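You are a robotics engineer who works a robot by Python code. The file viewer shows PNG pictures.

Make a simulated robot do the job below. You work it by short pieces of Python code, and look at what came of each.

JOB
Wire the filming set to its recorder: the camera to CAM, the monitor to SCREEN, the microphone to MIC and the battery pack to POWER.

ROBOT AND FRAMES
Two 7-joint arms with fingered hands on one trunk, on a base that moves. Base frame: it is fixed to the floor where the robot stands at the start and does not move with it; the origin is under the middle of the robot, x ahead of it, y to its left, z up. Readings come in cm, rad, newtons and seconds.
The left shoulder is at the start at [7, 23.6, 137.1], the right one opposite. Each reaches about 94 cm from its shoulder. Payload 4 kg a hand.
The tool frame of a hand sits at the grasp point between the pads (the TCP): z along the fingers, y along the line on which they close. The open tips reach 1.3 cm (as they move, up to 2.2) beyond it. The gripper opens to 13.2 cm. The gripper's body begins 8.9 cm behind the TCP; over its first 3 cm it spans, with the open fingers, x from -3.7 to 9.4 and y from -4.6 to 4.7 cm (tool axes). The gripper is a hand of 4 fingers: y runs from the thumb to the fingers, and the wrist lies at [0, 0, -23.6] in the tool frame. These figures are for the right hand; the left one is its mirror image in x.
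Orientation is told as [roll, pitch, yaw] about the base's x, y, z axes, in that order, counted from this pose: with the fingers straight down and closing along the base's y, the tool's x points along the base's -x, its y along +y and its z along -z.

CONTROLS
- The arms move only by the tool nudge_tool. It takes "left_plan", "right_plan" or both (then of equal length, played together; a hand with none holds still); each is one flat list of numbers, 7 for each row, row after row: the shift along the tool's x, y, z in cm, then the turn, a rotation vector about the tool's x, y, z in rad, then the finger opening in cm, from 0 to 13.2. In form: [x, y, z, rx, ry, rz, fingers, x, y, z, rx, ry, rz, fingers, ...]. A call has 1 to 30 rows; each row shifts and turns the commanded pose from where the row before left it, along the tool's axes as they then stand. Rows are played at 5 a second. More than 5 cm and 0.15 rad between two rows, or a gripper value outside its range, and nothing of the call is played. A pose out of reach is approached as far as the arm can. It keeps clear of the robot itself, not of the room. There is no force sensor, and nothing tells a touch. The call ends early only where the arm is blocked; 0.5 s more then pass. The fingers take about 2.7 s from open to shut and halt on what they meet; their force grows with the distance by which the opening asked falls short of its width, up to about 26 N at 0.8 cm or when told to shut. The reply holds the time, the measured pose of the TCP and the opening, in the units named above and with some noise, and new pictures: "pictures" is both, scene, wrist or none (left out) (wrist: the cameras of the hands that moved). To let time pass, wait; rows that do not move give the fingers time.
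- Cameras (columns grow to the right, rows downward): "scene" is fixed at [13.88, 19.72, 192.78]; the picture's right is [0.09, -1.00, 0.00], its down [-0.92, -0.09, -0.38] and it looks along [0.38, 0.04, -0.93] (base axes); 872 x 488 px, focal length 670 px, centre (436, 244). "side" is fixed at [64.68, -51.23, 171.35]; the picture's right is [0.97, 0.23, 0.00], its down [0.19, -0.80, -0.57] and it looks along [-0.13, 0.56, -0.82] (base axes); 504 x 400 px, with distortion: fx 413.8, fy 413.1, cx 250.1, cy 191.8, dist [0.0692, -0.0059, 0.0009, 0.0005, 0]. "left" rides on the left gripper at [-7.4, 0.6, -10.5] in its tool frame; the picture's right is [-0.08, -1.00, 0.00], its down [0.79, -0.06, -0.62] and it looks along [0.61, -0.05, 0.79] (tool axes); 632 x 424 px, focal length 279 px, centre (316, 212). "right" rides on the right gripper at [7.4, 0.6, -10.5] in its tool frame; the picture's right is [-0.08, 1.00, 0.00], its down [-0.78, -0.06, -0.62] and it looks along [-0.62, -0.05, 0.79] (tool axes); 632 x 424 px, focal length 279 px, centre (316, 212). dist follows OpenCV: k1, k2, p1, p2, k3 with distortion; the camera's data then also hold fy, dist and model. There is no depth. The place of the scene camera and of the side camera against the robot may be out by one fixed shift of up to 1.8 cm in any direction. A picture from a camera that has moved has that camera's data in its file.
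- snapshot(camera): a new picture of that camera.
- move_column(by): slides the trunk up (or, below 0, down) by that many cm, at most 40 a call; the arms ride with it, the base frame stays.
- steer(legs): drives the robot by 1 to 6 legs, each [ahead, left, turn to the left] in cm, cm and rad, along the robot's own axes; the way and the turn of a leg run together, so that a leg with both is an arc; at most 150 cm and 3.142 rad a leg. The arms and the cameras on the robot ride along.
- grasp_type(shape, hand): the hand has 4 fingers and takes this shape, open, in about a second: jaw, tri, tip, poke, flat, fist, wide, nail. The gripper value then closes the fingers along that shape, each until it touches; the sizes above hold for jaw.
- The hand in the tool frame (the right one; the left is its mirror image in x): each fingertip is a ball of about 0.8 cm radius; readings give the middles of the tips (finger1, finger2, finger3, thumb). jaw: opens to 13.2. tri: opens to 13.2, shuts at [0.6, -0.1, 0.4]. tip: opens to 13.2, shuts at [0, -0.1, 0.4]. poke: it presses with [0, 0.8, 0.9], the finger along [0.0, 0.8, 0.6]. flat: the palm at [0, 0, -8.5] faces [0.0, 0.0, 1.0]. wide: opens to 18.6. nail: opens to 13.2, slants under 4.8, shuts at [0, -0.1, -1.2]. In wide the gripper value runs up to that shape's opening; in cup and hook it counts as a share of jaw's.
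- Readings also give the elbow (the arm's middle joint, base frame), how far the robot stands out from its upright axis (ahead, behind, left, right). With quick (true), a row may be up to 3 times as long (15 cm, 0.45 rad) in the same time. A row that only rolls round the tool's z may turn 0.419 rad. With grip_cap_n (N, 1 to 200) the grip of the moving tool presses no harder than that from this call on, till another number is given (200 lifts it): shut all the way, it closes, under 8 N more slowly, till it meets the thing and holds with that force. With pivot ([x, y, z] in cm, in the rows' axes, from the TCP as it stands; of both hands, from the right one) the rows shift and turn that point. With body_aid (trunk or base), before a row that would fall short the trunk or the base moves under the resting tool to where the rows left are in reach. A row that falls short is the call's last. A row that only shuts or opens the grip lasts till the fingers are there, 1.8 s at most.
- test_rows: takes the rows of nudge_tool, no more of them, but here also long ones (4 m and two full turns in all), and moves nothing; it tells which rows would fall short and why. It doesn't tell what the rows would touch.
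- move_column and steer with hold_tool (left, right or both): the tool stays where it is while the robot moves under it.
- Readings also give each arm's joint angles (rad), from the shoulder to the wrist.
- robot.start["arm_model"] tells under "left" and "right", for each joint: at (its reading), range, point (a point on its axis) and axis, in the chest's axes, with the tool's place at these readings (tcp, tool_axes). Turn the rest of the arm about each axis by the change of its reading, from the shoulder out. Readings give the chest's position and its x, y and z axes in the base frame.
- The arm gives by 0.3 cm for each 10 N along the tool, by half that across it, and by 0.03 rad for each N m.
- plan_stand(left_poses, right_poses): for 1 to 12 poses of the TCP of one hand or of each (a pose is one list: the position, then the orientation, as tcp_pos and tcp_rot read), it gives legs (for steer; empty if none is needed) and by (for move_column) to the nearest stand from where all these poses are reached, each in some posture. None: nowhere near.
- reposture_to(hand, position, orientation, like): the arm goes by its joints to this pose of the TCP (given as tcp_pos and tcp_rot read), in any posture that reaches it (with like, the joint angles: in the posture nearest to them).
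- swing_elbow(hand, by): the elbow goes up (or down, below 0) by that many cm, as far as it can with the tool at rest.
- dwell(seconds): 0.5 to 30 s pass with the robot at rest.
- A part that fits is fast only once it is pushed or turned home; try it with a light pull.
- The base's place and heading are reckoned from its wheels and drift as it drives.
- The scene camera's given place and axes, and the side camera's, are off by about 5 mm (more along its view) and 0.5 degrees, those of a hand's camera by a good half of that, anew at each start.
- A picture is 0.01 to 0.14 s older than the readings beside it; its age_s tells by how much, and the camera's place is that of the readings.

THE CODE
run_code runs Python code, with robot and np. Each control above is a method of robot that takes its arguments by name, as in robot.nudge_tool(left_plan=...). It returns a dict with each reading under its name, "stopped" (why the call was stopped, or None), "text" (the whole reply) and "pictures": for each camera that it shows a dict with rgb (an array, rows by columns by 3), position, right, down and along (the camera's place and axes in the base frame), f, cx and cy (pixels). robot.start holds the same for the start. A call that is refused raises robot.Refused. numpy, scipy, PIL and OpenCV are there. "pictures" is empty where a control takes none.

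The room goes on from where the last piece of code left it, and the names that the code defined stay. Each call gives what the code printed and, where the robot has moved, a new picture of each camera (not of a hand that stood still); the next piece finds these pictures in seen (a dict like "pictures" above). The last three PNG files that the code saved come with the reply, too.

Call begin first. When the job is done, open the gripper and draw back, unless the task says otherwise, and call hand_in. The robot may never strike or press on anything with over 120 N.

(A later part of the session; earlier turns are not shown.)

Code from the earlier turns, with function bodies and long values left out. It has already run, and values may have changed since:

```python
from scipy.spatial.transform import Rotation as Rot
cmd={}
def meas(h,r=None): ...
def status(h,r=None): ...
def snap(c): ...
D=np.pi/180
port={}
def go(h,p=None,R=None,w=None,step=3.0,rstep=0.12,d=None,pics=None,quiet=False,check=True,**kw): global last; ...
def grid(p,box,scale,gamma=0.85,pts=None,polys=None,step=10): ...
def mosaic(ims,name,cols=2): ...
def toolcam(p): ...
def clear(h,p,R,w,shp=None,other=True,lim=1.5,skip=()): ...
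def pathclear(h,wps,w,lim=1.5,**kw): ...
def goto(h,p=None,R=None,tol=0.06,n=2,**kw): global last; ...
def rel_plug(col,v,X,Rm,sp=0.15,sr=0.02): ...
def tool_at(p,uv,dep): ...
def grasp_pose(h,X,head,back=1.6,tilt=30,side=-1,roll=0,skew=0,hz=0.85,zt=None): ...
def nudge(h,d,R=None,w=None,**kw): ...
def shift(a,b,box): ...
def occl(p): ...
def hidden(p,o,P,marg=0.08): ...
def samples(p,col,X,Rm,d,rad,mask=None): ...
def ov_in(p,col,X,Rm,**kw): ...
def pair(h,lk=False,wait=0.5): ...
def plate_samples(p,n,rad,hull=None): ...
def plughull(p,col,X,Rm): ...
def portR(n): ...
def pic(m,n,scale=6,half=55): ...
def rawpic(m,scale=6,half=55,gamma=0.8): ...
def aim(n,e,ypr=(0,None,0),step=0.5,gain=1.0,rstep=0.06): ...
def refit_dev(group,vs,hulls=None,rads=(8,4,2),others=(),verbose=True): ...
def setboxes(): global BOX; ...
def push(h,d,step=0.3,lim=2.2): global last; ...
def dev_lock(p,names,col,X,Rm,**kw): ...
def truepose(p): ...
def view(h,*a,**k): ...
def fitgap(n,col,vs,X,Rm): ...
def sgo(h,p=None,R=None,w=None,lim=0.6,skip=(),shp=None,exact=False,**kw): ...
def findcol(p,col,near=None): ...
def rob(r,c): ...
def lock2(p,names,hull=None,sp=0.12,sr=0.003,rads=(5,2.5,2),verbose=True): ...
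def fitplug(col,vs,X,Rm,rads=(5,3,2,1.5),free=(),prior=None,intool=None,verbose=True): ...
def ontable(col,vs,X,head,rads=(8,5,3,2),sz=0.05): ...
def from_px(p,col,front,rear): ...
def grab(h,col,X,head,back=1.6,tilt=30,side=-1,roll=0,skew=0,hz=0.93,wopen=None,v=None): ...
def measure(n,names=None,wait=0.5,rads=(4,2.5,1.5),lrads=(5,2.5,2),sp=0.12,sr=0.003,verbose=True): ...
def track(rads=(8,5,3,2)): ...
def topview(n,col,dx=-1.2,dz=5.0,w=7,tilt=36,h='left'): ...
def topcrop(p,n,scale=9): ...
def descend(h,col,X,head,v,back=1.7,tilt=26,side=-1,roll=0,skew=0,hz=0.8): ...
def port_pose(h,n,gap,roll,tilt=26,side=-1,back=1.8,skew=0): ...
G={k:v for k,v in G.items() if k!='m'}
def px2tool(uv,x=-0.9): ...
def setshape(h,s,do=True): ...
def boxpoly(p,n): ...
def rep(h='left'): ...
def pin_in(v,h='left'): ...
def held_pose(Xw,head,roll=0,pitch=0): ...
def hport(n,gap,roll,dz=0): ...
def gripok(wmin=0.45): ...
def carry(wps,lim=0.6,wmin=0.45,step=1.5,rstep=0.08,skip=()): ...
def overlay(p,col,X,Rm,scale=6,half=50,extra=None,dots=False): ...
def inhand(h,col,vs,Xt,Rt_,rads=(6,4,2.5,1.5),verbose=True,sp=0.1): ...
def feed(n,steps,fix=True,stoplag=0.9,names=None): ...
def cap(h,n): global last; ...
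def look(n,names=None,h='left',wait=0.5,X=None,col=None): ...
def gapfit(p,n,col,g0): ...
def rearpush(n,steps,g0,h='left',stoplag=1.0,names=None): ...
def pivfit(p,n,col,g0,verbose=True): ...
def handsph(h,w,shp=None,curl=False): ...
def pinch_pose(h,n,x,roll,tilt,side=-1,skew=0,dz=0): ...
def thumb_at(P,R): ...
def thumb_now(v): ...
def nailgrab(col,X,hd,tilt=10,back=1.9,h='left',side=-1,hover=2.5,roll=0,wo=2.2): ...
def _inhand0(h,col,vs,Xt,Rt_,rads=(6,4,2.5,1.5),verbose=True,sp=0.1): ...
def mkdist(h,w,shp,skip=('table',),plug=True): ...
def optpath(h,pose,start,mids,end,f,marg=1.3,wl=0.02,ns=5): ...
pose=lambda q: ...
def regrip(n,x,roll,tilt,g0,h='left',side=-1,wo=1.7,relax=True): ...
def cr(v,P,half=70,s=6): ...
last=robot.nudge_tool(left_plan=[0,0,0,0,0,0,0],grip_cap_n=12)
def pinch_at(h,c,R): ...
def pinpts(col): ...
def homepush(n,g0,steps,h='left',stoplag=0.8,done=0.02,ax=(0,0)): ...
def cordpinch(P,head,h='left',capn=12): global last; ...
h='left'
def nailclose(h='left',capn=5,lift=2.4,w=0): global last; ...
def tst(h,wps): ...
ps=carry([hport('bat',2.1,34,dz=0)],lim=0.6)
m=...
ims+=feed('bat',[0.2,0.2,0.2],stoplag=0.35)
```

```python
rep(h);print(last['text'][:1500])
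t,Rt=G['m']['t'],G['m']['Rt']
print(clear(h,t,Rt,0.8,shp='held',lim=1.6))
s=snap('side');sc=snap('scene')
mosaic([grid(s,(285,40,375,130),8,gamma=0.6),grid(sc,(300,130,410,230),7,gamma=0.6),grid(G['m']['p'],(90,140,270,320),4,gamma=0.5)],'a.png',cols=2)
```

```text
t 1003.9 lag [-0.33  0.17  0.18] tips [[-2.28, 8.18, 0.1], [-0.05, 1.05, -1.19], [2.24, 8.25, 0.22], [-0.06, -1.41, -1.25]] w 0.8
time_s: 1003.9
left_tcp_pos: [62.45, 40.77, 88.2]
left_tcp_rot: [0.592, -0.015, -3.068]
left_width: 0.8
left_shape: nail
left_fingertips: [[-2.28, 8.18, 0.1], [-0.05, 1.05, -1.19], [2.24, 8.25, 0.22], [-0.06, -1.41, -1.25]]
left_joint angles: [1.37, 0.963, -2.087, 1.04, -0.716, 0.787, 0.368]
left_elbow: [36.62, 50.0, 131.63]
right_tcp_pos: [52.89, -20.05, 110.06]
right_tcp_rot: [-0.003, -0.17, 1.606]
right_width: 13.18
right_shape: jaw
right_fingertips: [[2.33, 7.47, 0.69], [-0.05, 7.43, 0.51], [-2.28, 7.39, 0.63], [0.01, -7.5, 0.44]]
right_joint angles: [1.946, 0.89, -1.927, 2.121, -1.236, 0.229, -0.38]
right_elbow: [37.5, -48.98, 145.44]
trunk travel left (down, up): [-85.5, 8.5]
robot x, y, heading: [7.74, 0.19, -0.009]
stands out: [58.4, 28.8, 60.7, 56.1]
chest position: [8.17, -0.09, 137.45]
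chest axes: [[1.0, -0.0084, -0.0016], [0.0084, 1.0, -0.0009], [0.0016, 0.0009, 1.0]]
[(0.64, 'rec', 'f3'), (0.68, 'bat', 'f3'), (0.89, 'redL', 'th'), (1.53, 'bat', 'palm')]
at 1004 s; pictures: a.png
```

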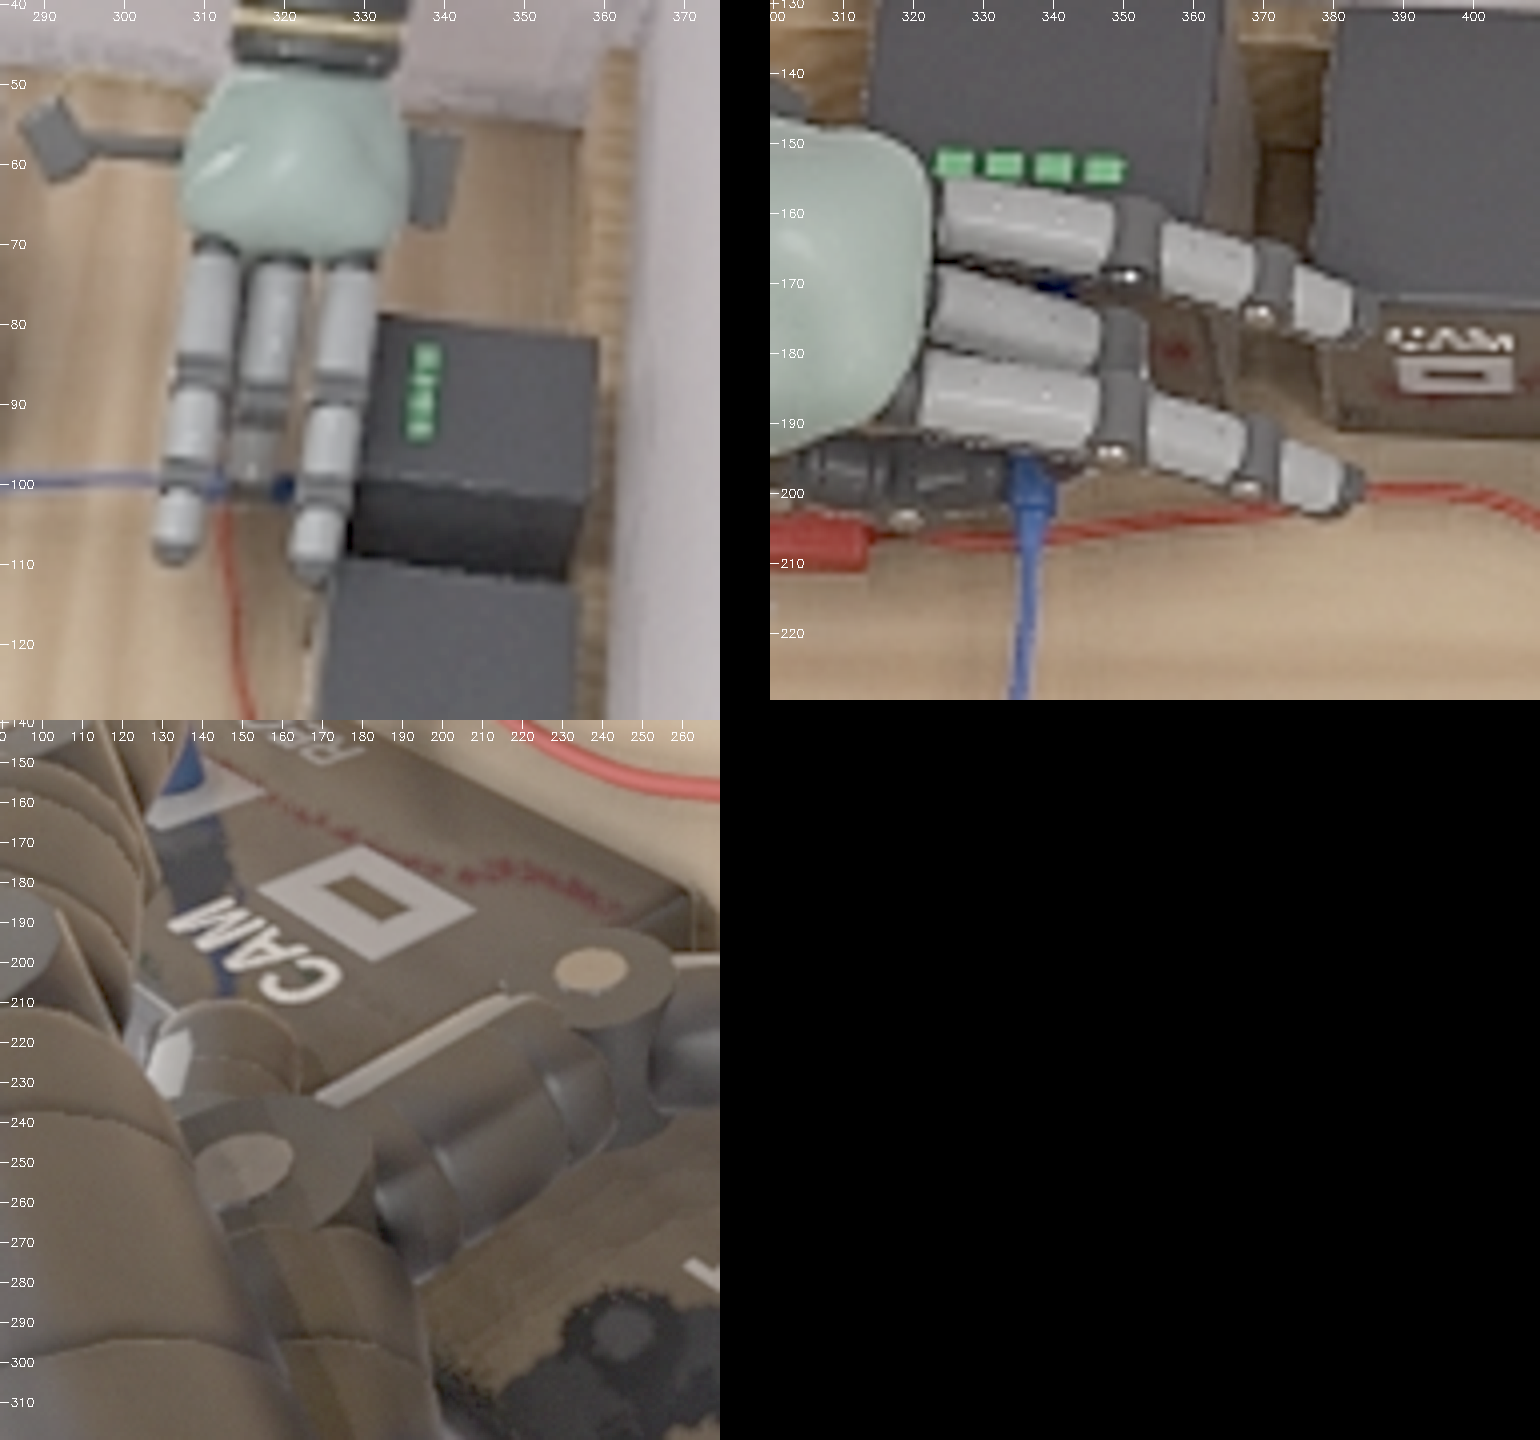

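```python
push(h,portR('bat')@[-0.7,0,0]);m=measure('bat');rep(h)
for roll in (34,38,40,42,44):
    for gap in (1.4,0.9,0.4,0):
        p,R=hport('bat',gap,roll)
        print(roll,gap,clear(h,p,R,0.8,shp='curl',lim=1.3))
```

```text
lock {'bat': 38, 'CAM': 49} dv [-0.02 -0.08 -0.04] [0.2  0.09 0.09] med 0.07
t 1005.3 tip [-0.43 -0.08  0.02] front [-1.36 -0.08  0.02] ypr [  0.2   0.  -33.9] pinch in plug [-1.91 -0.11  0.26] n 80 w 0.8 lag [0.11 0.14 0.26]
t 1005.3 lag [0.11 0.15 0.26] tips [[-2.28, 8.18, 0.1], [-0.05, 1.05, -1.19], [2.24, 8.25, 0.22], [-0.06, -1.41, -1.25]] w 0.8
34 1.4 [(-0.13, 'rec', 'f3'), (0.19, 'bat', 'f3'), (0.9, 'redL', 'th')]
34 0.9 [(-0.63, 'rec', 'f3'), (-0.03, 'bat', 'f3'), (0.9, 'redL', 'th')]
34 0.4 [(-0.92, 'rec', 'f3'), (-0.06, 'bat', 'f3'), (0.9, 'redL', 'th'), (1.0, 'bat', 'f2')]
34 0 [(-0.92, 'rec', 'f3'), (-0.06, 'bat', 'f3'), (0.6, 'bat', 'f2'), (0.9, 'redL', 'th'), (1.03, 'bat', 'th')]
38 1.4 [(0.02, 'rec', 'f3'), (0.2, 'bat', 'f3'), (0.58, 'redL', 'th'), (1.19, 'cam', 'cam')]
38 0.9 [(-0.34, 'rec', 'f3'), (-0.02, 'bat', 'f3'), (0.58, 'redL', 'th')]
38 0.4 [(-0.42, 'rec', 'f3'), (-0.04, 'bat', 'f3'), (0.58, 'redL', 'th'), (1.0, 'bat', 'f2'), (1.27, 'bat', 'palm')]
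38 0 [(-0.42, 'rec', 'f3'), (-0.04, 'bat', 'f3'), (0.58, 'redL', 'th'), (0.6, 'bat', 'f2'), (1.03, 'bat', 'th'), (1.23, 'bat', 'palm')]
40 1.4 [(0.16, 'rec', 'f3'), (0.25, 'bat', 'f3'), (0.36, 'redL', 'th'), (1.06, 'cam', 'cam')]
40 0.9 [(-0.13, 'rec', 'f3'), (0.05, 'bat', 'f3'), (0.36, 'redL', 'th')]
40 0.4 [(-0.18, 'rec', 'f3'), (0.03, 'bat', 'f3'), (0.36, 'redL', 'th'), (1.01, 'bat', 'f2'), (1.25, 'bat', 'palm')]
40 0 [(-0.18, 'rec', 'f3'), (0.03, 'bat', 'f3'), (0.36, 'redL', 'th'), (0.61, 'bat', 'f2'), (1.03, 'bat', 'th'), (1.21, 'bat', 'palm')]
42 1.4 [(0.13, 'redL', 'th'), (0.34, 'rec', 'f3'), (0.35, 'bat', 'f3'), (0.94, 'cam', 'cam'), (1.23, 'table', 'th')]
42 0.9 [(0.1, 'rec', 'f3'), (0.13, 'redL', 'th'), (0.16, 'bat', 'f3'), (1.23, 'table', 'th')]
42 0.4 [(0.06, 'rec', 'f3'), (0.13, 'redL', 'th'), (0.15, 'bat', 'f3'), (1.02, 'bat', 'f2'), (1.23, 'table', 'th'), (1.26, 'bat', 'palm')]
42 0 [(0.06, 'rec', 'f3'), (0.13, 'redL', 'th'), (0.15, 'bat', 'f3'), (0.63, 'bat', 'f2'), (1.03, 'bat', 'th'), (1.22, 'bat', 'palm'), (1.23, 'table', 'th')]
44 1.4 [(-0.08, 'redL', 'th'), (0.4, 'bat', 'f3'), (0.54, 'rec', 'f3'), (0.82, 'cam', 'cam'), (1.02, 'table', 'th')]
44 0.9 [(-0.08, 'redL', 'th'), (0.23, 'bat', 'f3'), (0.35, 'rec', 'f3'), (1.02, 'table', 'th'), (1.26, 'cam', 'cam')]
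44 0.4 [(-0.08, 'redL', 'th'), (0.21, 'bat', 'f3'), (0.31, 'rec', 'f3'), (1.02, 'table', 'th'), (1.03, 'bat', 'f2'), (1.29, 'bat', 'palm')]
44 0 [(-0.08, 'redL', 'th'), (0.21, 'bat', 'f3'), (0.31, 'rec', 'f3'), (0.64, 'bat', 'f2'), (1.02, 'table', 'th'), (1.03, 'bat', 'th'), (1.25, 'bat', 'palm')]
at 1005 s; pictures: scene, side
```

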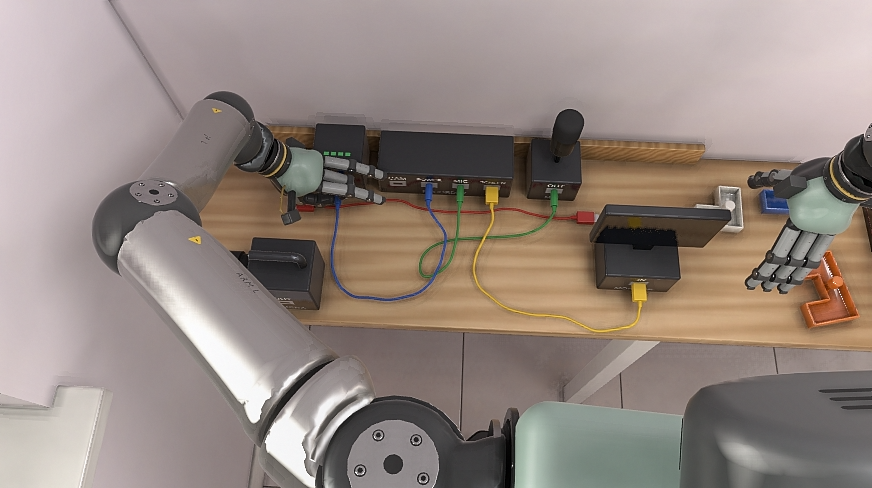

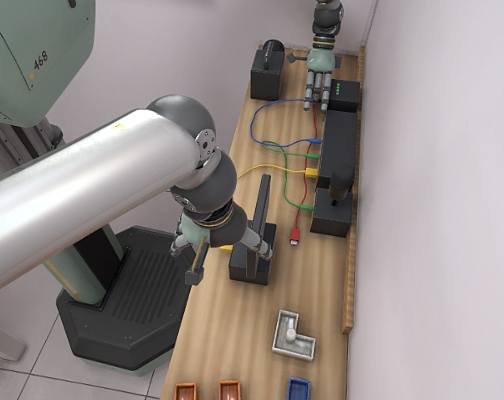

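```python
def rollby(n,deg,h='left'):
    Rp=portR(n);dR=Rot.from_rotvec(-Rp[:,0]*deg*D).as_matrix();c=port[n]+(cmd[h][0]-meas(h)[0])
    return go(h,c+dR@(cmd[h][0]-c),dR@cmd[h][1],step=0.5,rstep=0.04,quiet=True)
push(h,portR('bat')@[-0.2,0,0]);rollby('bat',7);m=measure('bat')
aim('bat',(-0.4,0,0),ypr=(0,0,0));m=measure('bat');ims=[pic(m,'bat',scale=5,half=60)]
ims+=feed('bat',[0.2,0.2,0.2],stoplag=0.25);rep(h)
mosaic(ims,'a.png',cols=2)
```

```text
lock {'bat': 43, 'CAM': 45} dv [0.01 0.02 0.06] [0.2  0.08 0.13] med 0.08
t 1007.3 tip [-0.55 -0.08  0.03] front [-1.48 -0.1   0.04] ypr [  0.8   0.4 -40.7] pinch in plug [-1.91 -0.11  0.25] n 78 w 0.8 lag [0.38 0.14 0.15]
  lock {'bat': 42, 'CAM': 45} dv [-0.05  0.01  0.01] [0.2  0.1  0.07] med 0.06
t 1008.3 tip [-0.4  -0.01  0.01] front [-1.33 -0.01  0.  ] ypr [ -0.   -0.4 -40.7] pinch in plug [-1.91 -0.11  0.25] n 80 w 0.8 lag [0.26 0.12 0.15]
t 1009.2 tip [-0.29  0.02 -0.06] front [-1.22  0.01 -0.06] ypr [0.6 0.3] inhand [ 1.82 -0.11 -0.86] w 0.8 lag [0.15 0.05 0.22] dv [-0.   -0.02  0.06]
t 1010.3 tip [-0.04  0.03 -0.08] front [-0.97  0.01 -0.06] ypr [1.  1.3] inhand [ 1.82 -0.16 -0.84] w 0.79 lag [0.29 0.09 0.22] dv [-0.1   0.04  0.01]
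t 1011.3 tip [ 0.07  0.03 -0.06] front [-0.86  0.01 -0.04] ypr [0.9 0.9] inhand [ 1.77 -0.14 -0.88] w 0.79 lag [0.21 0.03 0.29] dv [-0.   -0.01  0.09]
t 1011.3 lag [0.21 0.04 0.29] tips [[-2.28, 8.18, 0.1], [-0.05, 1.05, -1.19], [2.24, 8.25, 0.22], [-0.06, -1.41, -1.25]] w 0.79
at 1011 s; pictures: scene, left, side, a.png
```

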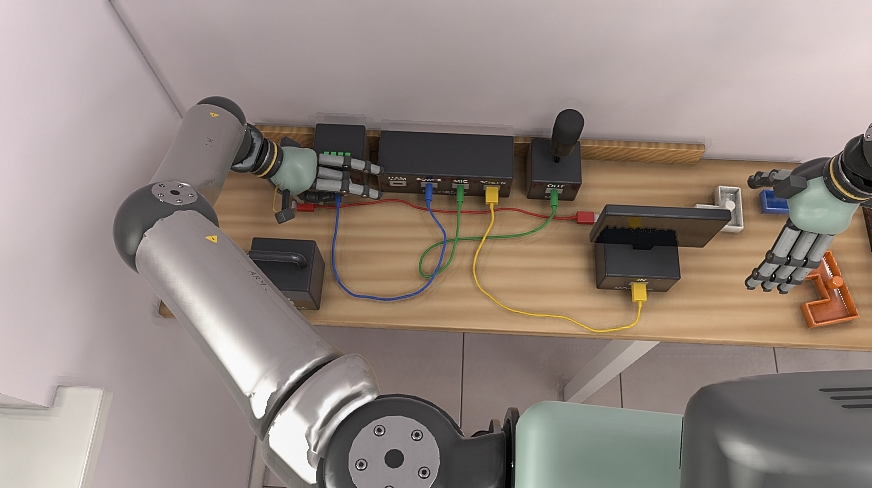

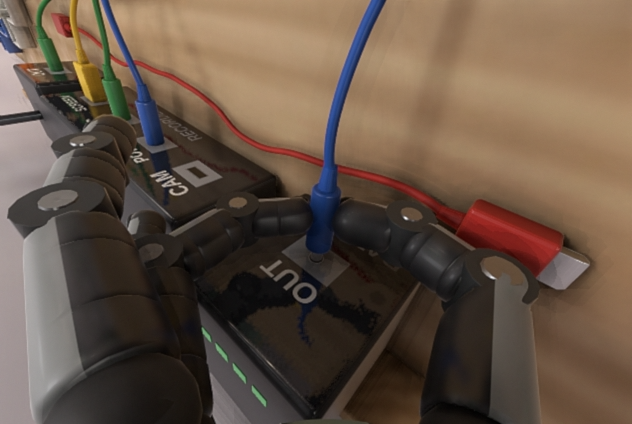

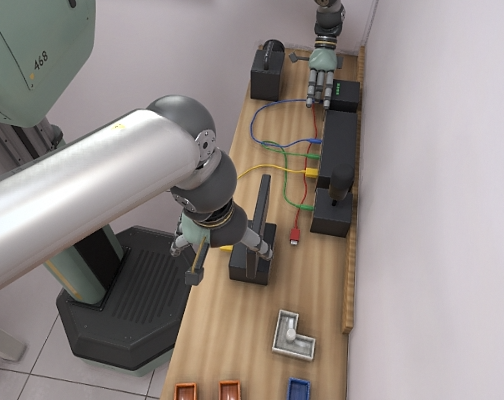

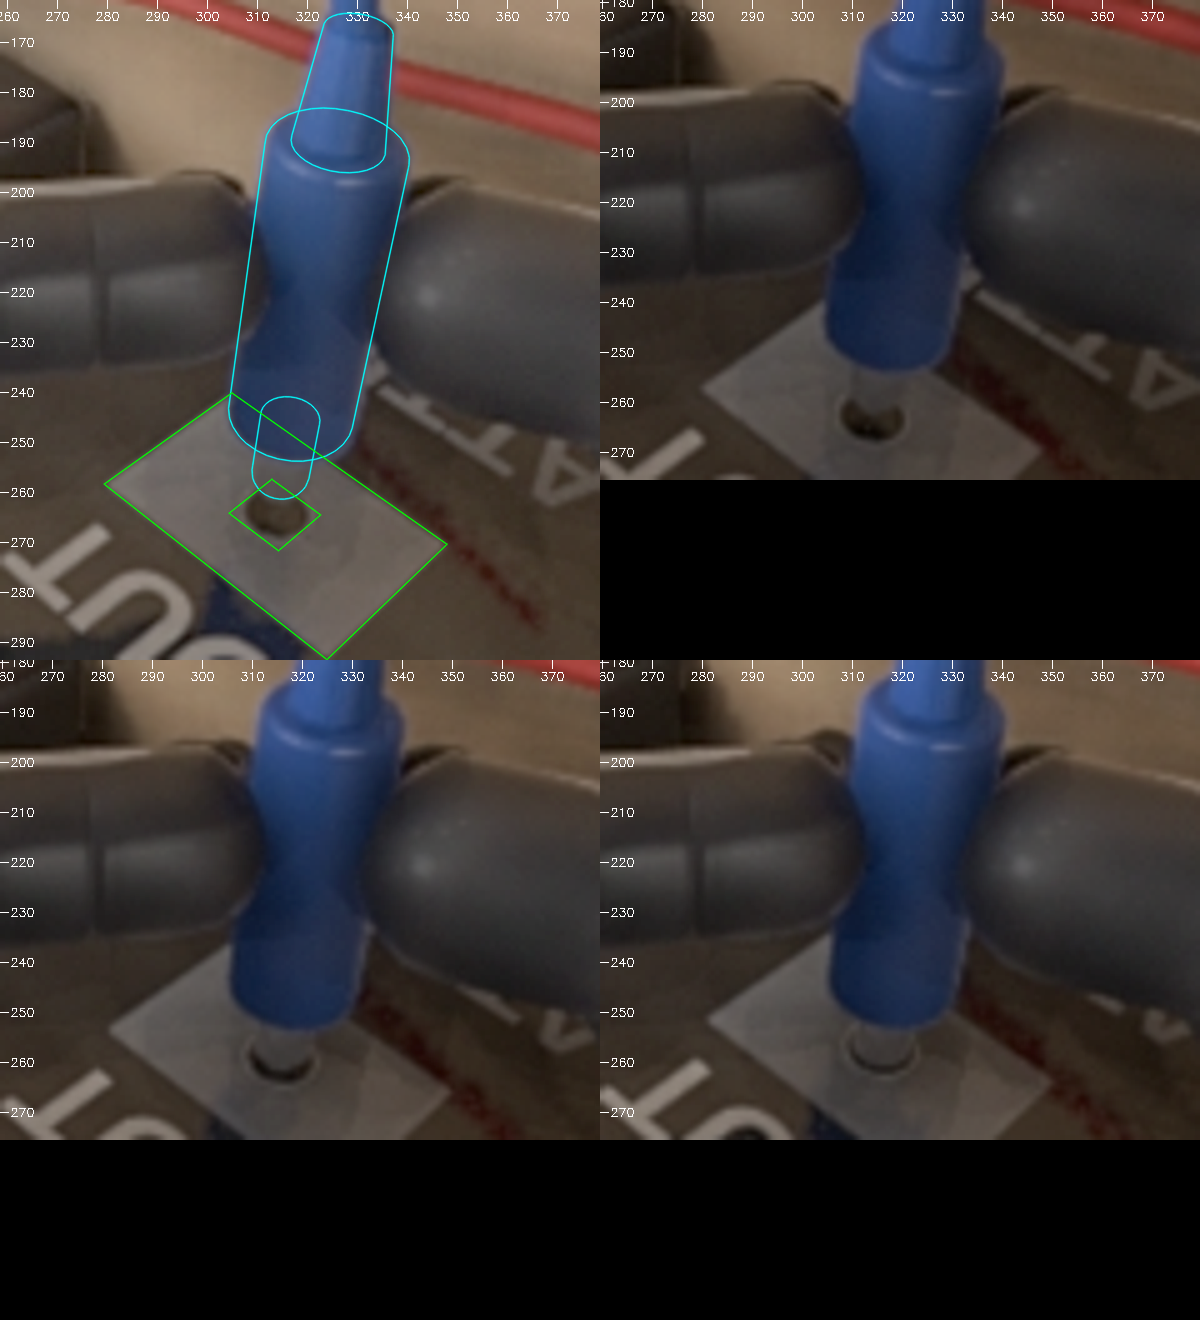

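```python
ims=feed('bat',[0.15],stoplag=0.25)
cap('left',10);m=measure('bat')
ims+=feed('bat',[0.15,0.15,0.15],stoplag=0.3);rep(h)
mosaic(ims,'a.png',cols=2)
```

```text
t 1012.3 tip [ 0.19 -0.03 -0.03] front [-0.74 -0.05 -0.02] ypr [0.9 1. ] inhand [ 1.74 -0.13 -0.84] w 0.79 lag [ 0.16 -0.02  0.13] dv [ 0.12 -0.04 -0.01]
  lock {'bat': 21, 'CAM': 46} dv [ 0.12 -0.05 -0.01] [0.11 0.03 0.06] med 0.05
t 1013.6 tip [ 0.18 -0.04 -0.03] front [-0.75 -0.06 -0.02] ypr [  1.    0.9 -40.8] pinch in plug [-1.8  -0.14  0.27] n 54 w 0.58 lag [ 0.17 -0.03  0.15]
t 1014.5 tip [ 0.24 -0.07 -0.01] front [-0.69 -0.07 -0.01] ypr [0.  0.1] inhand [ 1.7  -0.1  -0.82] w 0.58 lag [0.04 0.06 0.26] dv [ 0.05 -0.04 -0.04]
t 1015.3 tip [ 0.28 -0.04 -0.04] front [-0.65 -0.06 -0.03] ypr [0.6 0.6] inhand [ 1.69 -0.13 -0.85] w 0.58 lag [-0.06  0.03  0.24] dv [ 0.05 -0.03 -0.04]
t 1016.3 tip [ 0.37 -0.07 -0.01] front [-0.56 -0.07 -0.02] ypr [-0.5 -0.2] inhand [ 1.66 -0.07 -0.83] w 0.58 lag [-0.03  0.06  0.34] dv [-0.    0.04  0.06]
t 1016.3 lag [-0.03  0.06  0.34] tips [[-2.3, 7.79, 0.4], [0.04, 0.89, -1.15], [2.22, 7.91, 0.29], [-0.06, -1.41, -1.25]] w 0.58
at 1016 s; pictures: scene, left, side, a.png
```

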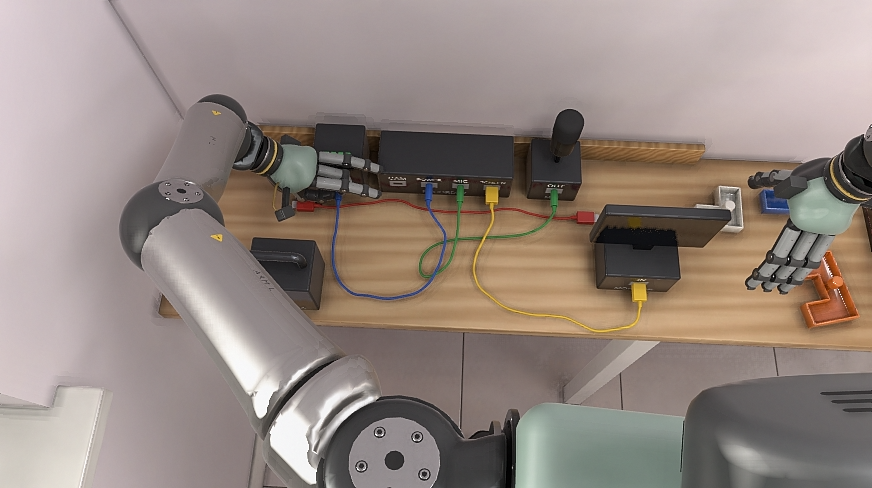

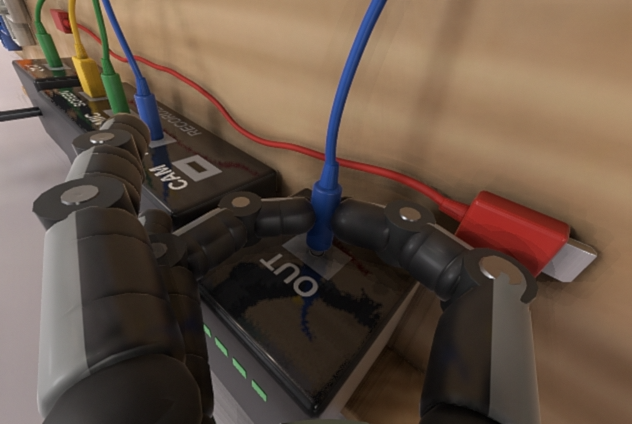

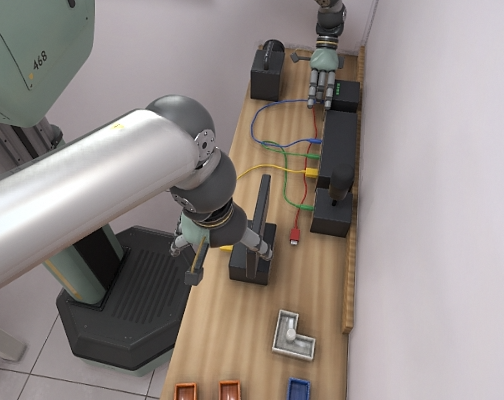

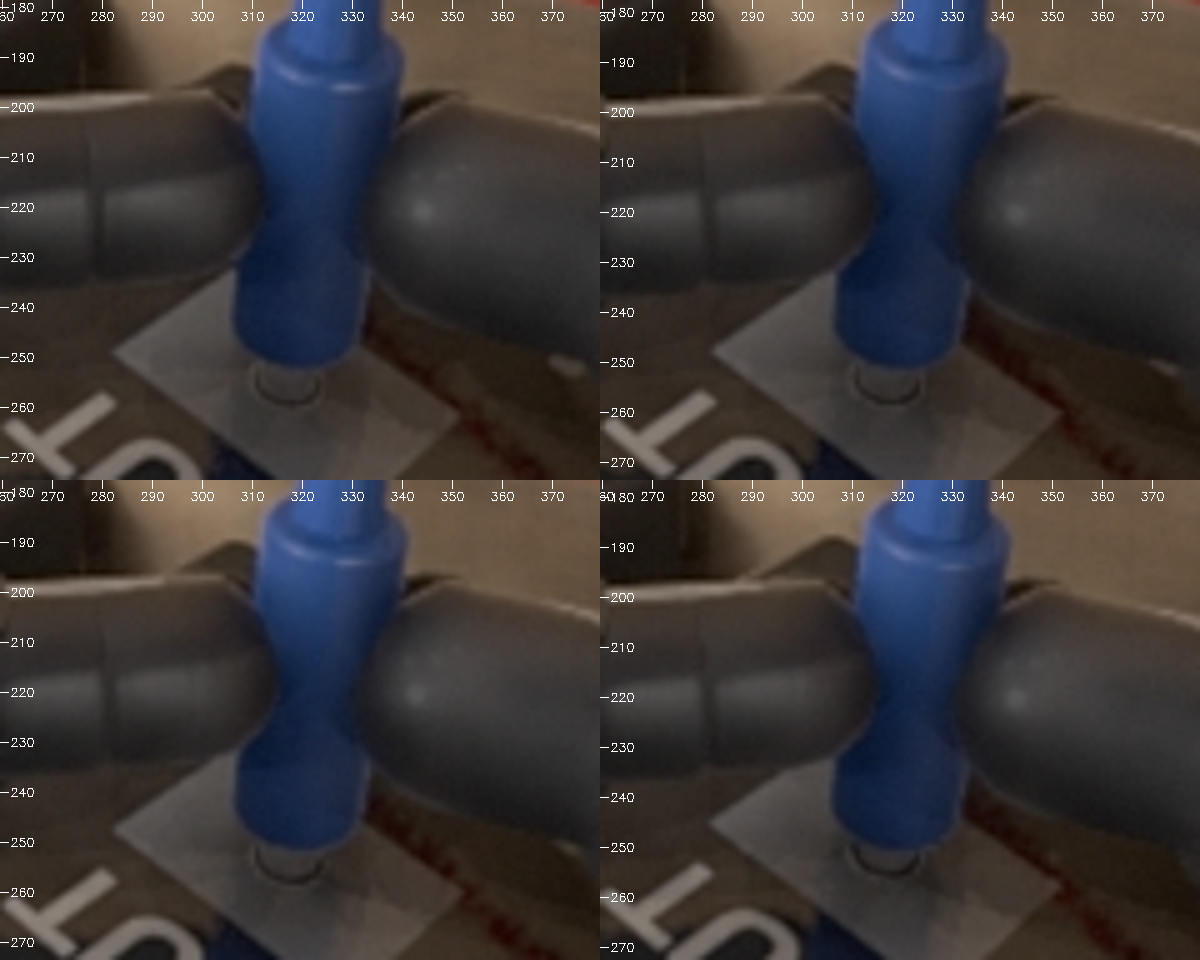

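```python
ims=feed('bat',[0.15,0.15,0.15],stoplag=0.3);rep(h)
mosaic(ims,'a.png',cols=3)
```

```text
t 1017.2 tip [ 0.4  -0.06 -0.01] front [-0.53 -0.05 -0.01] ypr [-0.6 -0.2] inhand [ 1.53 -0.08 -0.76] w 0.58 lag [0.07 0.07 0.33] dv [ 0.   -0.04 -0.02]
t 1018.2 tip [ 0.39 -0.08 -0.04] front [-0.54 -0.08 -0.05] ypr [-0.4 -0.2] inhand [ 1.45 -0.1  -0.75] w 0.58 lag [-0.14  0.02  0.23] dv [ 0.05 -0.01  0.07]
t 1019.1 tip [ 0.41 -0.07 -0.06] front [-0.52 -0.06 -0.06] ypr [-0.3 -0.1] inhand [ 1.36 -0.11 -0.71] w 0.57 lag [-0.04  0.04  0.5 ] dv [0.01 0.12 0.07]
t 1019.1 lag [-0.04  0.04  0.5 ] tips [[-2.3, 7.79, 0.4], [0.04, 0.89, -1.15], [2.22, 7.91, 0.29], [-0.06, -1.41, -1.25]] w 0.57
at 1019 s; pictures: scene, left, side, a.png
```

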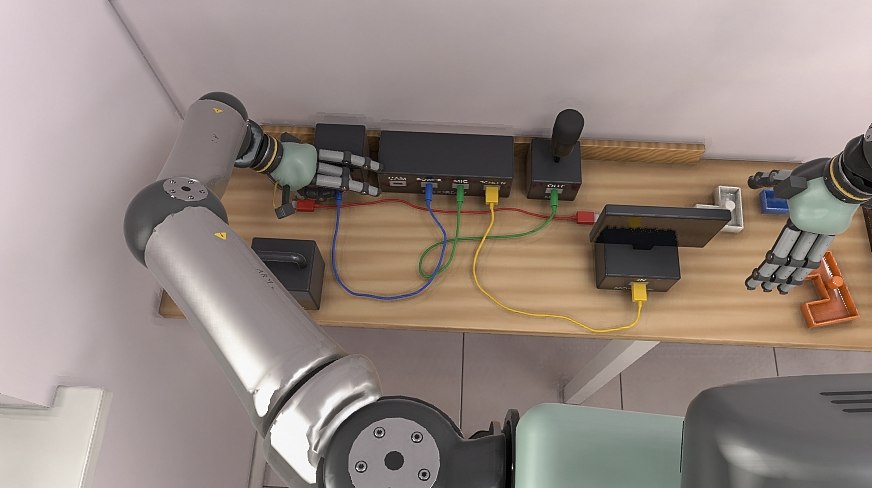

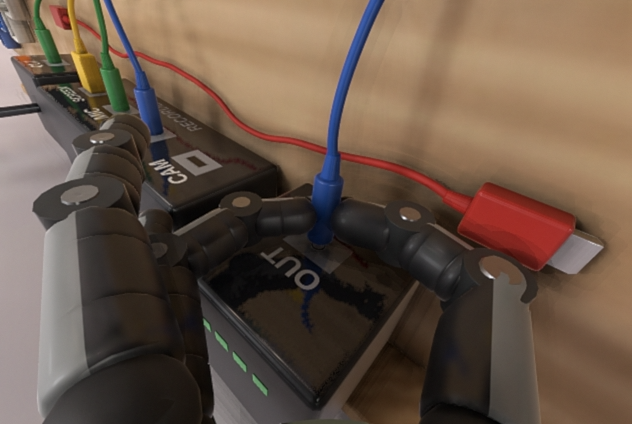

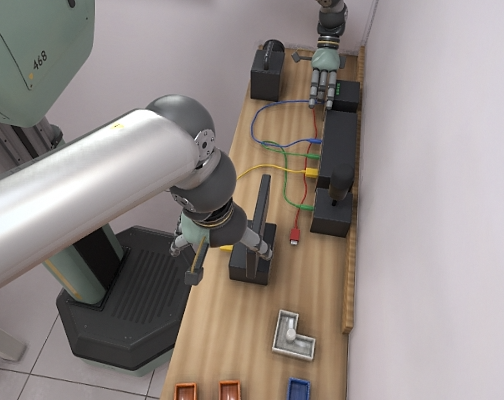

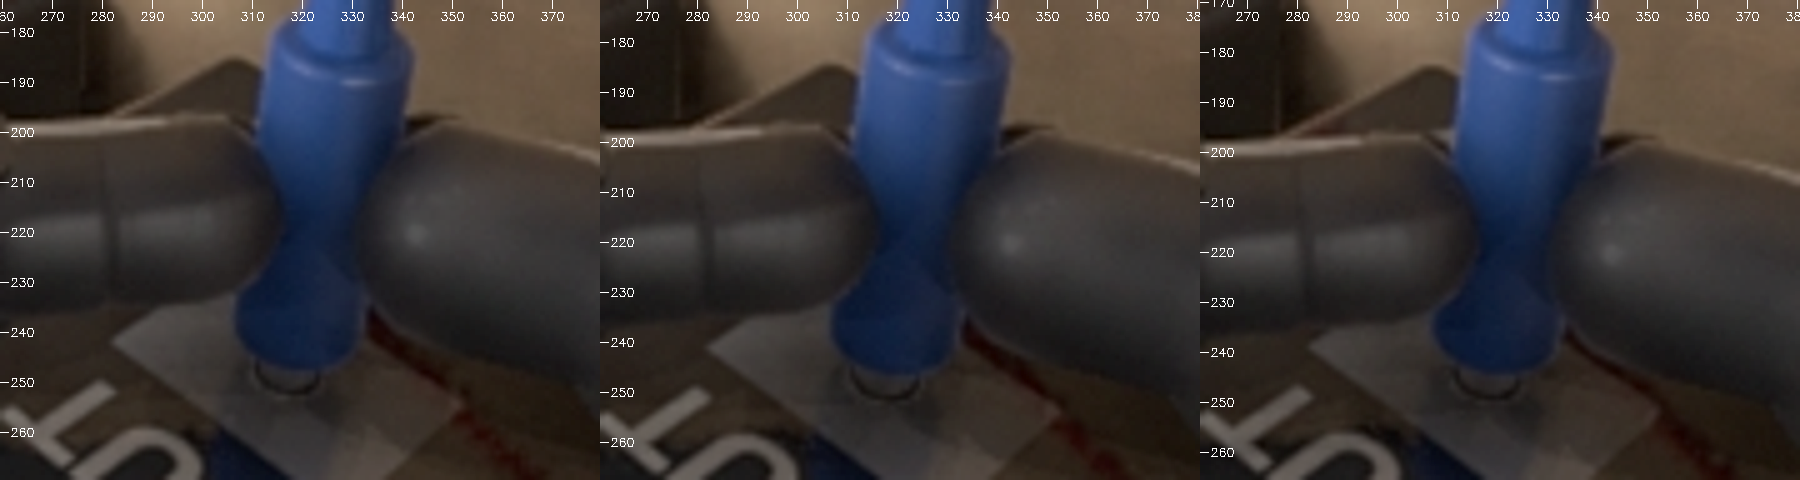

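```python
for x0 in (-2.8,-3.0):
  for roll in (30,36,41):
    for skew in (0,5,9):
        for tilt in (0,4):
            pp,RR=pinch_pose(h,'bat',x0,roll,tilt,-1,skew)
            a=clear(h,pp,RR,1.0,shp='curl',lim=0.7);b=clear(h,pp+portR('bat')@[0.7,0,0],RR,1.0,shp='curl',lim=0.7)
            print(x0,roll,skew,tilt,a,'|',b)
```

```text
-2.8 30 0 0 [(-0.29, 'rec', 'f3'), (-0.12, 'bat', 'f3')] | [(-0.99, 'rec', 'f3'), (-0.28, 'bat', 'f3')]
-2.8 30 0 4 [(-0.4, 'rec', 'f3'), (0.01, 'bat', 'f3')] | [(-1.1, 'rec', 'f3'), (-0.25, 'bat', 'f3')]
-2.8 30 5 0 [(0.23, 'bat', 'f3'), (0.35, 'rec', 'f3')] | [(-0.34, 'rec', 'f3'), (-0.1, 'bat', 'f3'), (0.68, 'bat', 'th')]
-2.8 30 5 4 [(0.27, 'rec', 'f3'), (0.39, 'bat', 'f3')] | [(-0.43, 'rec', 'f3'), (-0.05, 'bat', 'f3')]
-2.8 30 9 0 [(0.45, 'bat', 'f3')] | [(0.01, 'bat', 'f3'), (0.15, 'rec', 'f3'), (0.39, 'bat', 'th')]
-2.8 30 9 4 [(0.69, 'bat', 'f3')] | [(0.1, 'rec', 'f3'), (0.2, 'bat', 'f3'), (0.48, 'bat', 'th')]
-2.8 36 0 0 [(-0.28, 'rec', 'f3'), (0.02, 'bat', 'f3'), (0.42, 'redL', 'th')] | [(-0.85, 'rec', 'f3'), (-0.12, 'bat', 'f3'), (0.42, 'redL', 'th')]
-2.8 36 0 4 [(-0.36, 'rec', 'f3'), (0.13, 'bat', 'f3'), (0.42, 'redL', 'th'), (0.6, 'cam', 'cam')] | [(-0.72, 'rec', 'f3'), (-0.06, 'bat', 'f3'), (0.42, 'redL', 'th')]
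-2.8 36 5 0 [(0.25, 'bat', 'f3'), (0.36, 'rec', 'f3'), (0.42, 'redL', 'th')] | [(-0.34, 'rec', 'f3'), (-0.08, 'bat', 'f3'), (0.45, 'redL', 'th'), (0.68, 'bat', 'th')]
-2.8 36 5 4 [(0.26, 'rec', 'f3'), (0.42, 'redL', 'th'), (0.44, 'bat', 'f3')] | [(-0.42, 'rec', 'f3'), (0.06, 'bat', 'f3'), (0.43, 'redL', 'th')]
-2.8 36 9 0 [(0.42, 'redL', 'th'), (0.5, 'bat', 'f3')] | [(0.04, 'bat', 'f3'), (0.18, 'rec', 'f3'), (0.36, 'bat', 'th'), (0.52, 'redL', 'th')]
-2.8 36 9 4 [(0.42, 'redL', 'th'), (0.67, 'bat', 'f3')] | [(0.08, 'rec', 'f3'), (0.2, 'bat', 'f3'), (0.47, 'bat', 'th'), (0.49, 'redL', 'th')]
-2.8 41 0 0 [(-0.09, 'redL', 'th'), (0.01, 'rec', 'f3'), (0.07, 'bat', 'f3')] | [(-0.23, 'rec', 'f3'), (-0.09, 'redL', 'th'), (-0.06, 'bat', 'f3')]
-2.8 41 0 4 [(-0.1, 'redL', 'th'), (0.05, 'rec', 'f3'), (0.2, 'bat', 'f3'), (0.39, 'cam', 'cam')] | [(-0.11, 'rec', 'f3'), (-0.1, 'redL', 'th'), (0.03, 'bat', 'f3')]
-2.8 41 5 0 [(-0.09, 'redL', 'th'), (0.36, 'bat', 'f3'), (0.51, 'rec', 'f3')] | [(-0.04, 'rec', 'f3'), (0.03, 'bat', 'f3'), (0.05, 'redL', 'th'), (0.64, 'bat', 'th')]
-2.8 41 5 4 [(-0.1, 'redL', 'th'), (0.47, 'rec', 'f3'), (0.48, 'bat', 'f3')] | [(-0.03, 'redL', 'th'), (-0.0, 'rec', 'f3'), (0.12, 'bat', 'f3')]
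-2.8 41 9 0 [(-0.05, 'redL', 'th'), (0.63, 'bat', 'f3')] | [(0.2, 'bat', 'f3'), (0.21, 'redL', 'th'), (0.33, 'bat', 'th'), (0.34, 'rec', 'f3')]
-2.8 41 9 4 [(-0.09, 'redL', 'th')] | [(0.16, 'redL', 'th'), (0.28, 'bat', 'f3'), (0.31, 'rec', 'f3'), (0.44, 'bat', 'th')]
-3.0 30 0 0 [(-0.09, 'rec', 'f3'), (0.01, 'bat', 'f3')] | [(-0.79, 'rec', 'f3'), (-0.28, 'bat', 'f3')]
-3.0 30 0 4 [(-0.2, 'rec', 'f3'), (0.15, 'bat', 'f3')] | [(-0.9, 'rec', 'f3'), (-0.23, 'bat', 'f3')]
-3.0 30 5 0 [(0.37, 'bat', 'f3'), (0.55, 'rec', 'f3')] | [(-0.14, 'rec', 'f3'), (-0.03, 'bat', 'f3')]
-3.0 30 5 4 [(0.47, 'rec', 'f3'), (0.55, 'bat', 'f3')] | [(-0.23, 'rec', 'f3'), (0.05, 'bat', 'f3')]
-3.0 30 9 0 [(0.61, 'bat', 'f3')] | [(0.11, 'bat', 'f3'), (0.35, 'rec', 'f3'), (0.57, 'bat', 'th')]
-3.0 30 9 4 [] | [(0.3, 'rec', 'f3'), (0.33, 'bat', 'f3'), (0.68, 'bat', 'th')]
-3.0 36 0 0 [(-0.09, 'rec', 'f3'), (0.13, 'bat', 'f3'), (0.42, 'redL', 'th')] | [(-0.77, 'rec', 'f3'), (-0.12, 'bat', 'f3'), (0.42, 'redL', 'th')]
-3.0 36 0 4 [(-0.17, 'rec', 'f3'), (0.25, 'bat', 'f3'), (0.42, 'redL', 'th'), (0.43, 'cam', 'cam')] | [(-0.72, 'rec', 'f3'), (-0.05, 'bat', 'f3'), (0.42, 'redL', 'th')]
-3.0 36 5 0 [(0.4, 'bat', 'f3'), (0.42, 'redL', 'th'), (0.56, 'rec', 'f3')] | [(-0.14, 'rec', 'f3'), (-0.03, 'bat', 'f3'), (0.42, 'redL', 'th')]
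-3.0 36 5 4 [(0.42, 'redL', 'th'), (0.45, 'rec', 'f3'), (0.59, 'bat', 'f3')] | [(-0.23, 'rec', 'f3'), (0.14, 'bat', 'f3'), (0.42, 'redL', 'th')]
-3.0 36 9 0 [(0.42, 'redL', 'th'), (0.66, 'bat', 'f3')] | [(0.15, 'bat', 'f3'), (0.38, 'rec', 'f3'), (0.46, 'redL', 'th'), (0.54, 'bat', 'th')]
-3.0 36 9 4 [(0.42, 'redL', 'th')] | [(0.27, 'rec', 'f3'), (0.31, 'bat', 'f3'), (0.44, 'redL', 'th'), (0.66, 'bat', 'th')]
-3.0 41 0 0 [(-0.09, 'redL', 'th'), (0.16, 'rec', 'f3'), (0.18, 'bat', 'f3')] | [(-0.22, 'rec', 'f3'), (-0.09, 'redL', 'th'), (-0.06, 'bat', 'f3')]
-3.0 41 0 4 [(-0.1, 'redL', 'th'), (0.17, 'rec', 'f3'), (0.2, 'cam', 'cam'), (0.32, 'bat', 'f3')] | [(-0.11, 'rec', 'f3'), (-0.1, 'redL', 'th'), (0.03, 'bat', 'f3')]
-3.0 41 5 0 [(-0.09, 'redL', 'th'), (0.51, 'bat', 'f3'), (0.68, 'rec', 'f3')] | [(-0.03, 'redL', 'th'), (0.09, 'bat', 'f3'), (0.1, 'rec', 'f3')]
-3.0 41 5 4 [(-0.1, 'redL', 'th'), (0.62, 'bat', 'f3'), (0.64, 'rec', 'f3'), (0.69, 'cam', 'cam')] | [(-0.08, 'redL', 'th'), (0.11, 'rec', 'f3'), (0.19, 'bat', 'f3')]
-3.0 41 9 0 [(-0.08, 'redL', 'th')] | [(0.13, 'redL', 'th'), (0.3, 'bat', 'f3'), (0.51, 'rec', 'f3'), (0.52, 'bat', 'th')]
-3.0 41 9 4 [(-0.1, 'redL', 'th')] | [(0.06, 'redL', 'th'), (0.39, 'bat', 'f3'), (0.47, 'rec', 'f3'), (0.64, 'bat', 'th')]
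at 1019 s; pictures: none, as the robot has not moved
```

```python
def regrip(n,x,roll,tilt,g0,h='left',side=-1,wo=1.7,relax=True,skew=0):
    Rp=portR(n)
    if relax: push(h,Rp@[min(0,(Rp.T@(meas(h)[0]-cmd[h][0]))[0]-0.05),0,0])
    go(h,w=wo,quiet=True,grip_cap_n=200)
    pp,RR=pinch_pose(h,n,x,roll,tilt,side,skew)
    print(pathclear(h,[(pp,RR)],wo,lim=0.8),clear(h,pp+Rp@[g0,0,0],RR,0.8,shp='curl',lim=0.8))
    go(h,pp,RR,step=0.6,rstep=0.06,quiet=True)
    for k in range(3):
        p=look(n,h=h);print(p['pinch'])
        if np.abs([x,0,0]-p['pinch']).max()<0.075 or k==2: break
        push(h,Rp@([x,0,0]-p['pinch']))
    g=gapfit(p,n,G['col'],g0);print('gap',g);X,Rm=pivfit(p,n,G['col'],g0)
    return overlay(p,G['col'],X,Rm,scale=5,half=55),g
push(h,portR('bat')@[-0.15,0,0.2]);m=measure('bat')
im,g=regrip('bat',-2.95,33,4,0.52,skew=9,wo=2.0,relax=False)
mosaic([im],'a.png',cols=1)
```

```text
lock {'bat': 4, 'CAM': 46} dv [ 0.09 -0.05  0.13] [-0.03 -0.02  0.05] med 0.05
t 1020.1 tip [ 0.44 -0.04  0.02] front [-0.49 -0.04  0.03] ypr [  0.3   0.5 -40.9] pinch in plug [-1.44 -0.14  0.39] n 57 w 0.56 lag [0.04 0.1  0.22]
[(-0.02, 'redL', 'th'), (0.75, 'bat', 'f2')] [(0.37, 'bat', 'f3'), (0.41, 'rec', 'f3'), (0.68, 'redL', 'th'), (0.78, 'bat', 'th')]
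[-2.68  0.06  0.25]
[-2.97  0.04  0.02]
gap 0.5303642735618924
front [-0.48 -0.03 -0.01] yaw,pitch [ 2.52 -1.14] rear [-3.18 -0.15 -0.06] n 120
at 1025 s; pictures: scene, left, side, a.png
```

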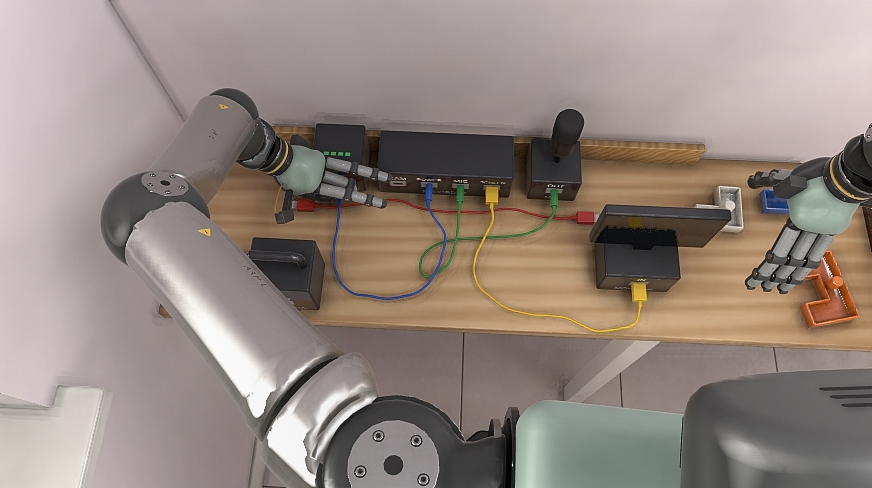

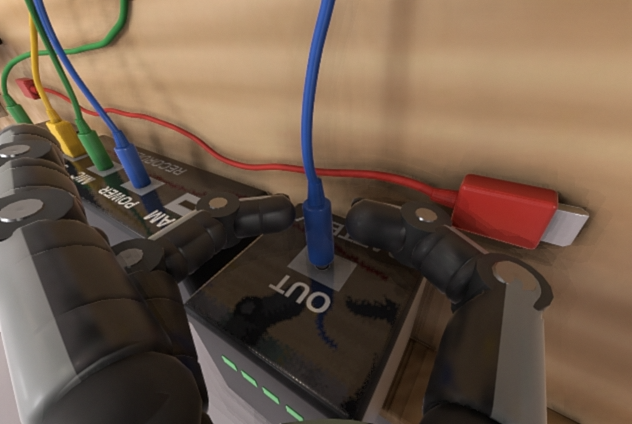

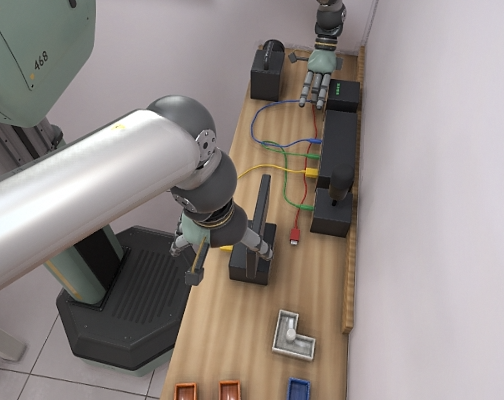

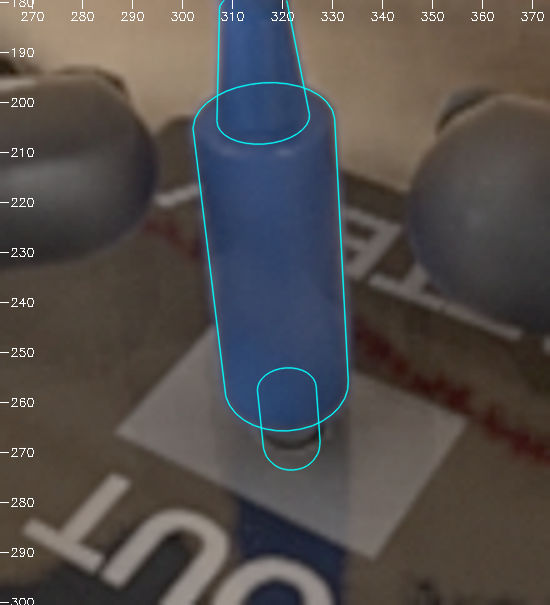

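```python
go(h,w=0,grip_cap_n=20,quiet=True)
p=look('bat');g=gapfit(p,'bat','blue',0.5);print(g,p['pinch']);rep(h)
ims,g=homepush('bat',g,[0.2]*7,stoplag=0.8)
mosaic(ims[-4:],'a.png',cols=2)
```

```text
0.5488349001498701 [-2.96  0.04  0.  ]
t 1026.9 lag [0.22 0.14 0.32] tips [[-2.3, 7.96, 0.27], [-0.04, 0.98, -1.08], [2.3, 8.01, 0.2], [0.06, -1.42, -1.28]] w 0.54
t 1027.9 gap 0.58 pinch [-2.93  0.04 -0.04] lag [0.05 0.13 0.28] w 0.56 dv [-0.01 -0.12  0.03]
t 1028.8 gap 0.55 pinch [-2.91  0.04 -0.03] lag [-0.13  0.15  0.26] w 0.56 dv [-0.01 -0.12  0.02]
t 1029.8 gap 0.58 pinch [-2.83 -0.05 -0.09] lag [-0.24  0.24  0.1 ] w 0.56 dv [-0.06 -0.03 -0.02]
t 1030.8 gap 0.51 pinch [-2.71 -0.03 -0.1 ] lag [-0.24  0.08  0.14] w 0.56 dv [ 0.04 -0.12  0.02]
t 1031.7 gap 0.47 pinch [-2.64  0.02 -0.09] lag [-0.31  0.28 -0.01] w 0.54 dv [-0.07 -0.04  0.01]
t 1032.8 gap 0.43 pinch [-2.27 -0.03  0.03] lag [-0.27  0.24  0.08] w 0.58 dv [-0.02 -0.14 -0.05]
t 1033.7 gap 0.52 pinch [-2.25 -0.02 -0.  ] lag [-0.44  0.22  0.07] w 0.59 dv [-0.04 -0.14 -0.04]
at 1034 s; pictures: scene, left, side, a.png
```

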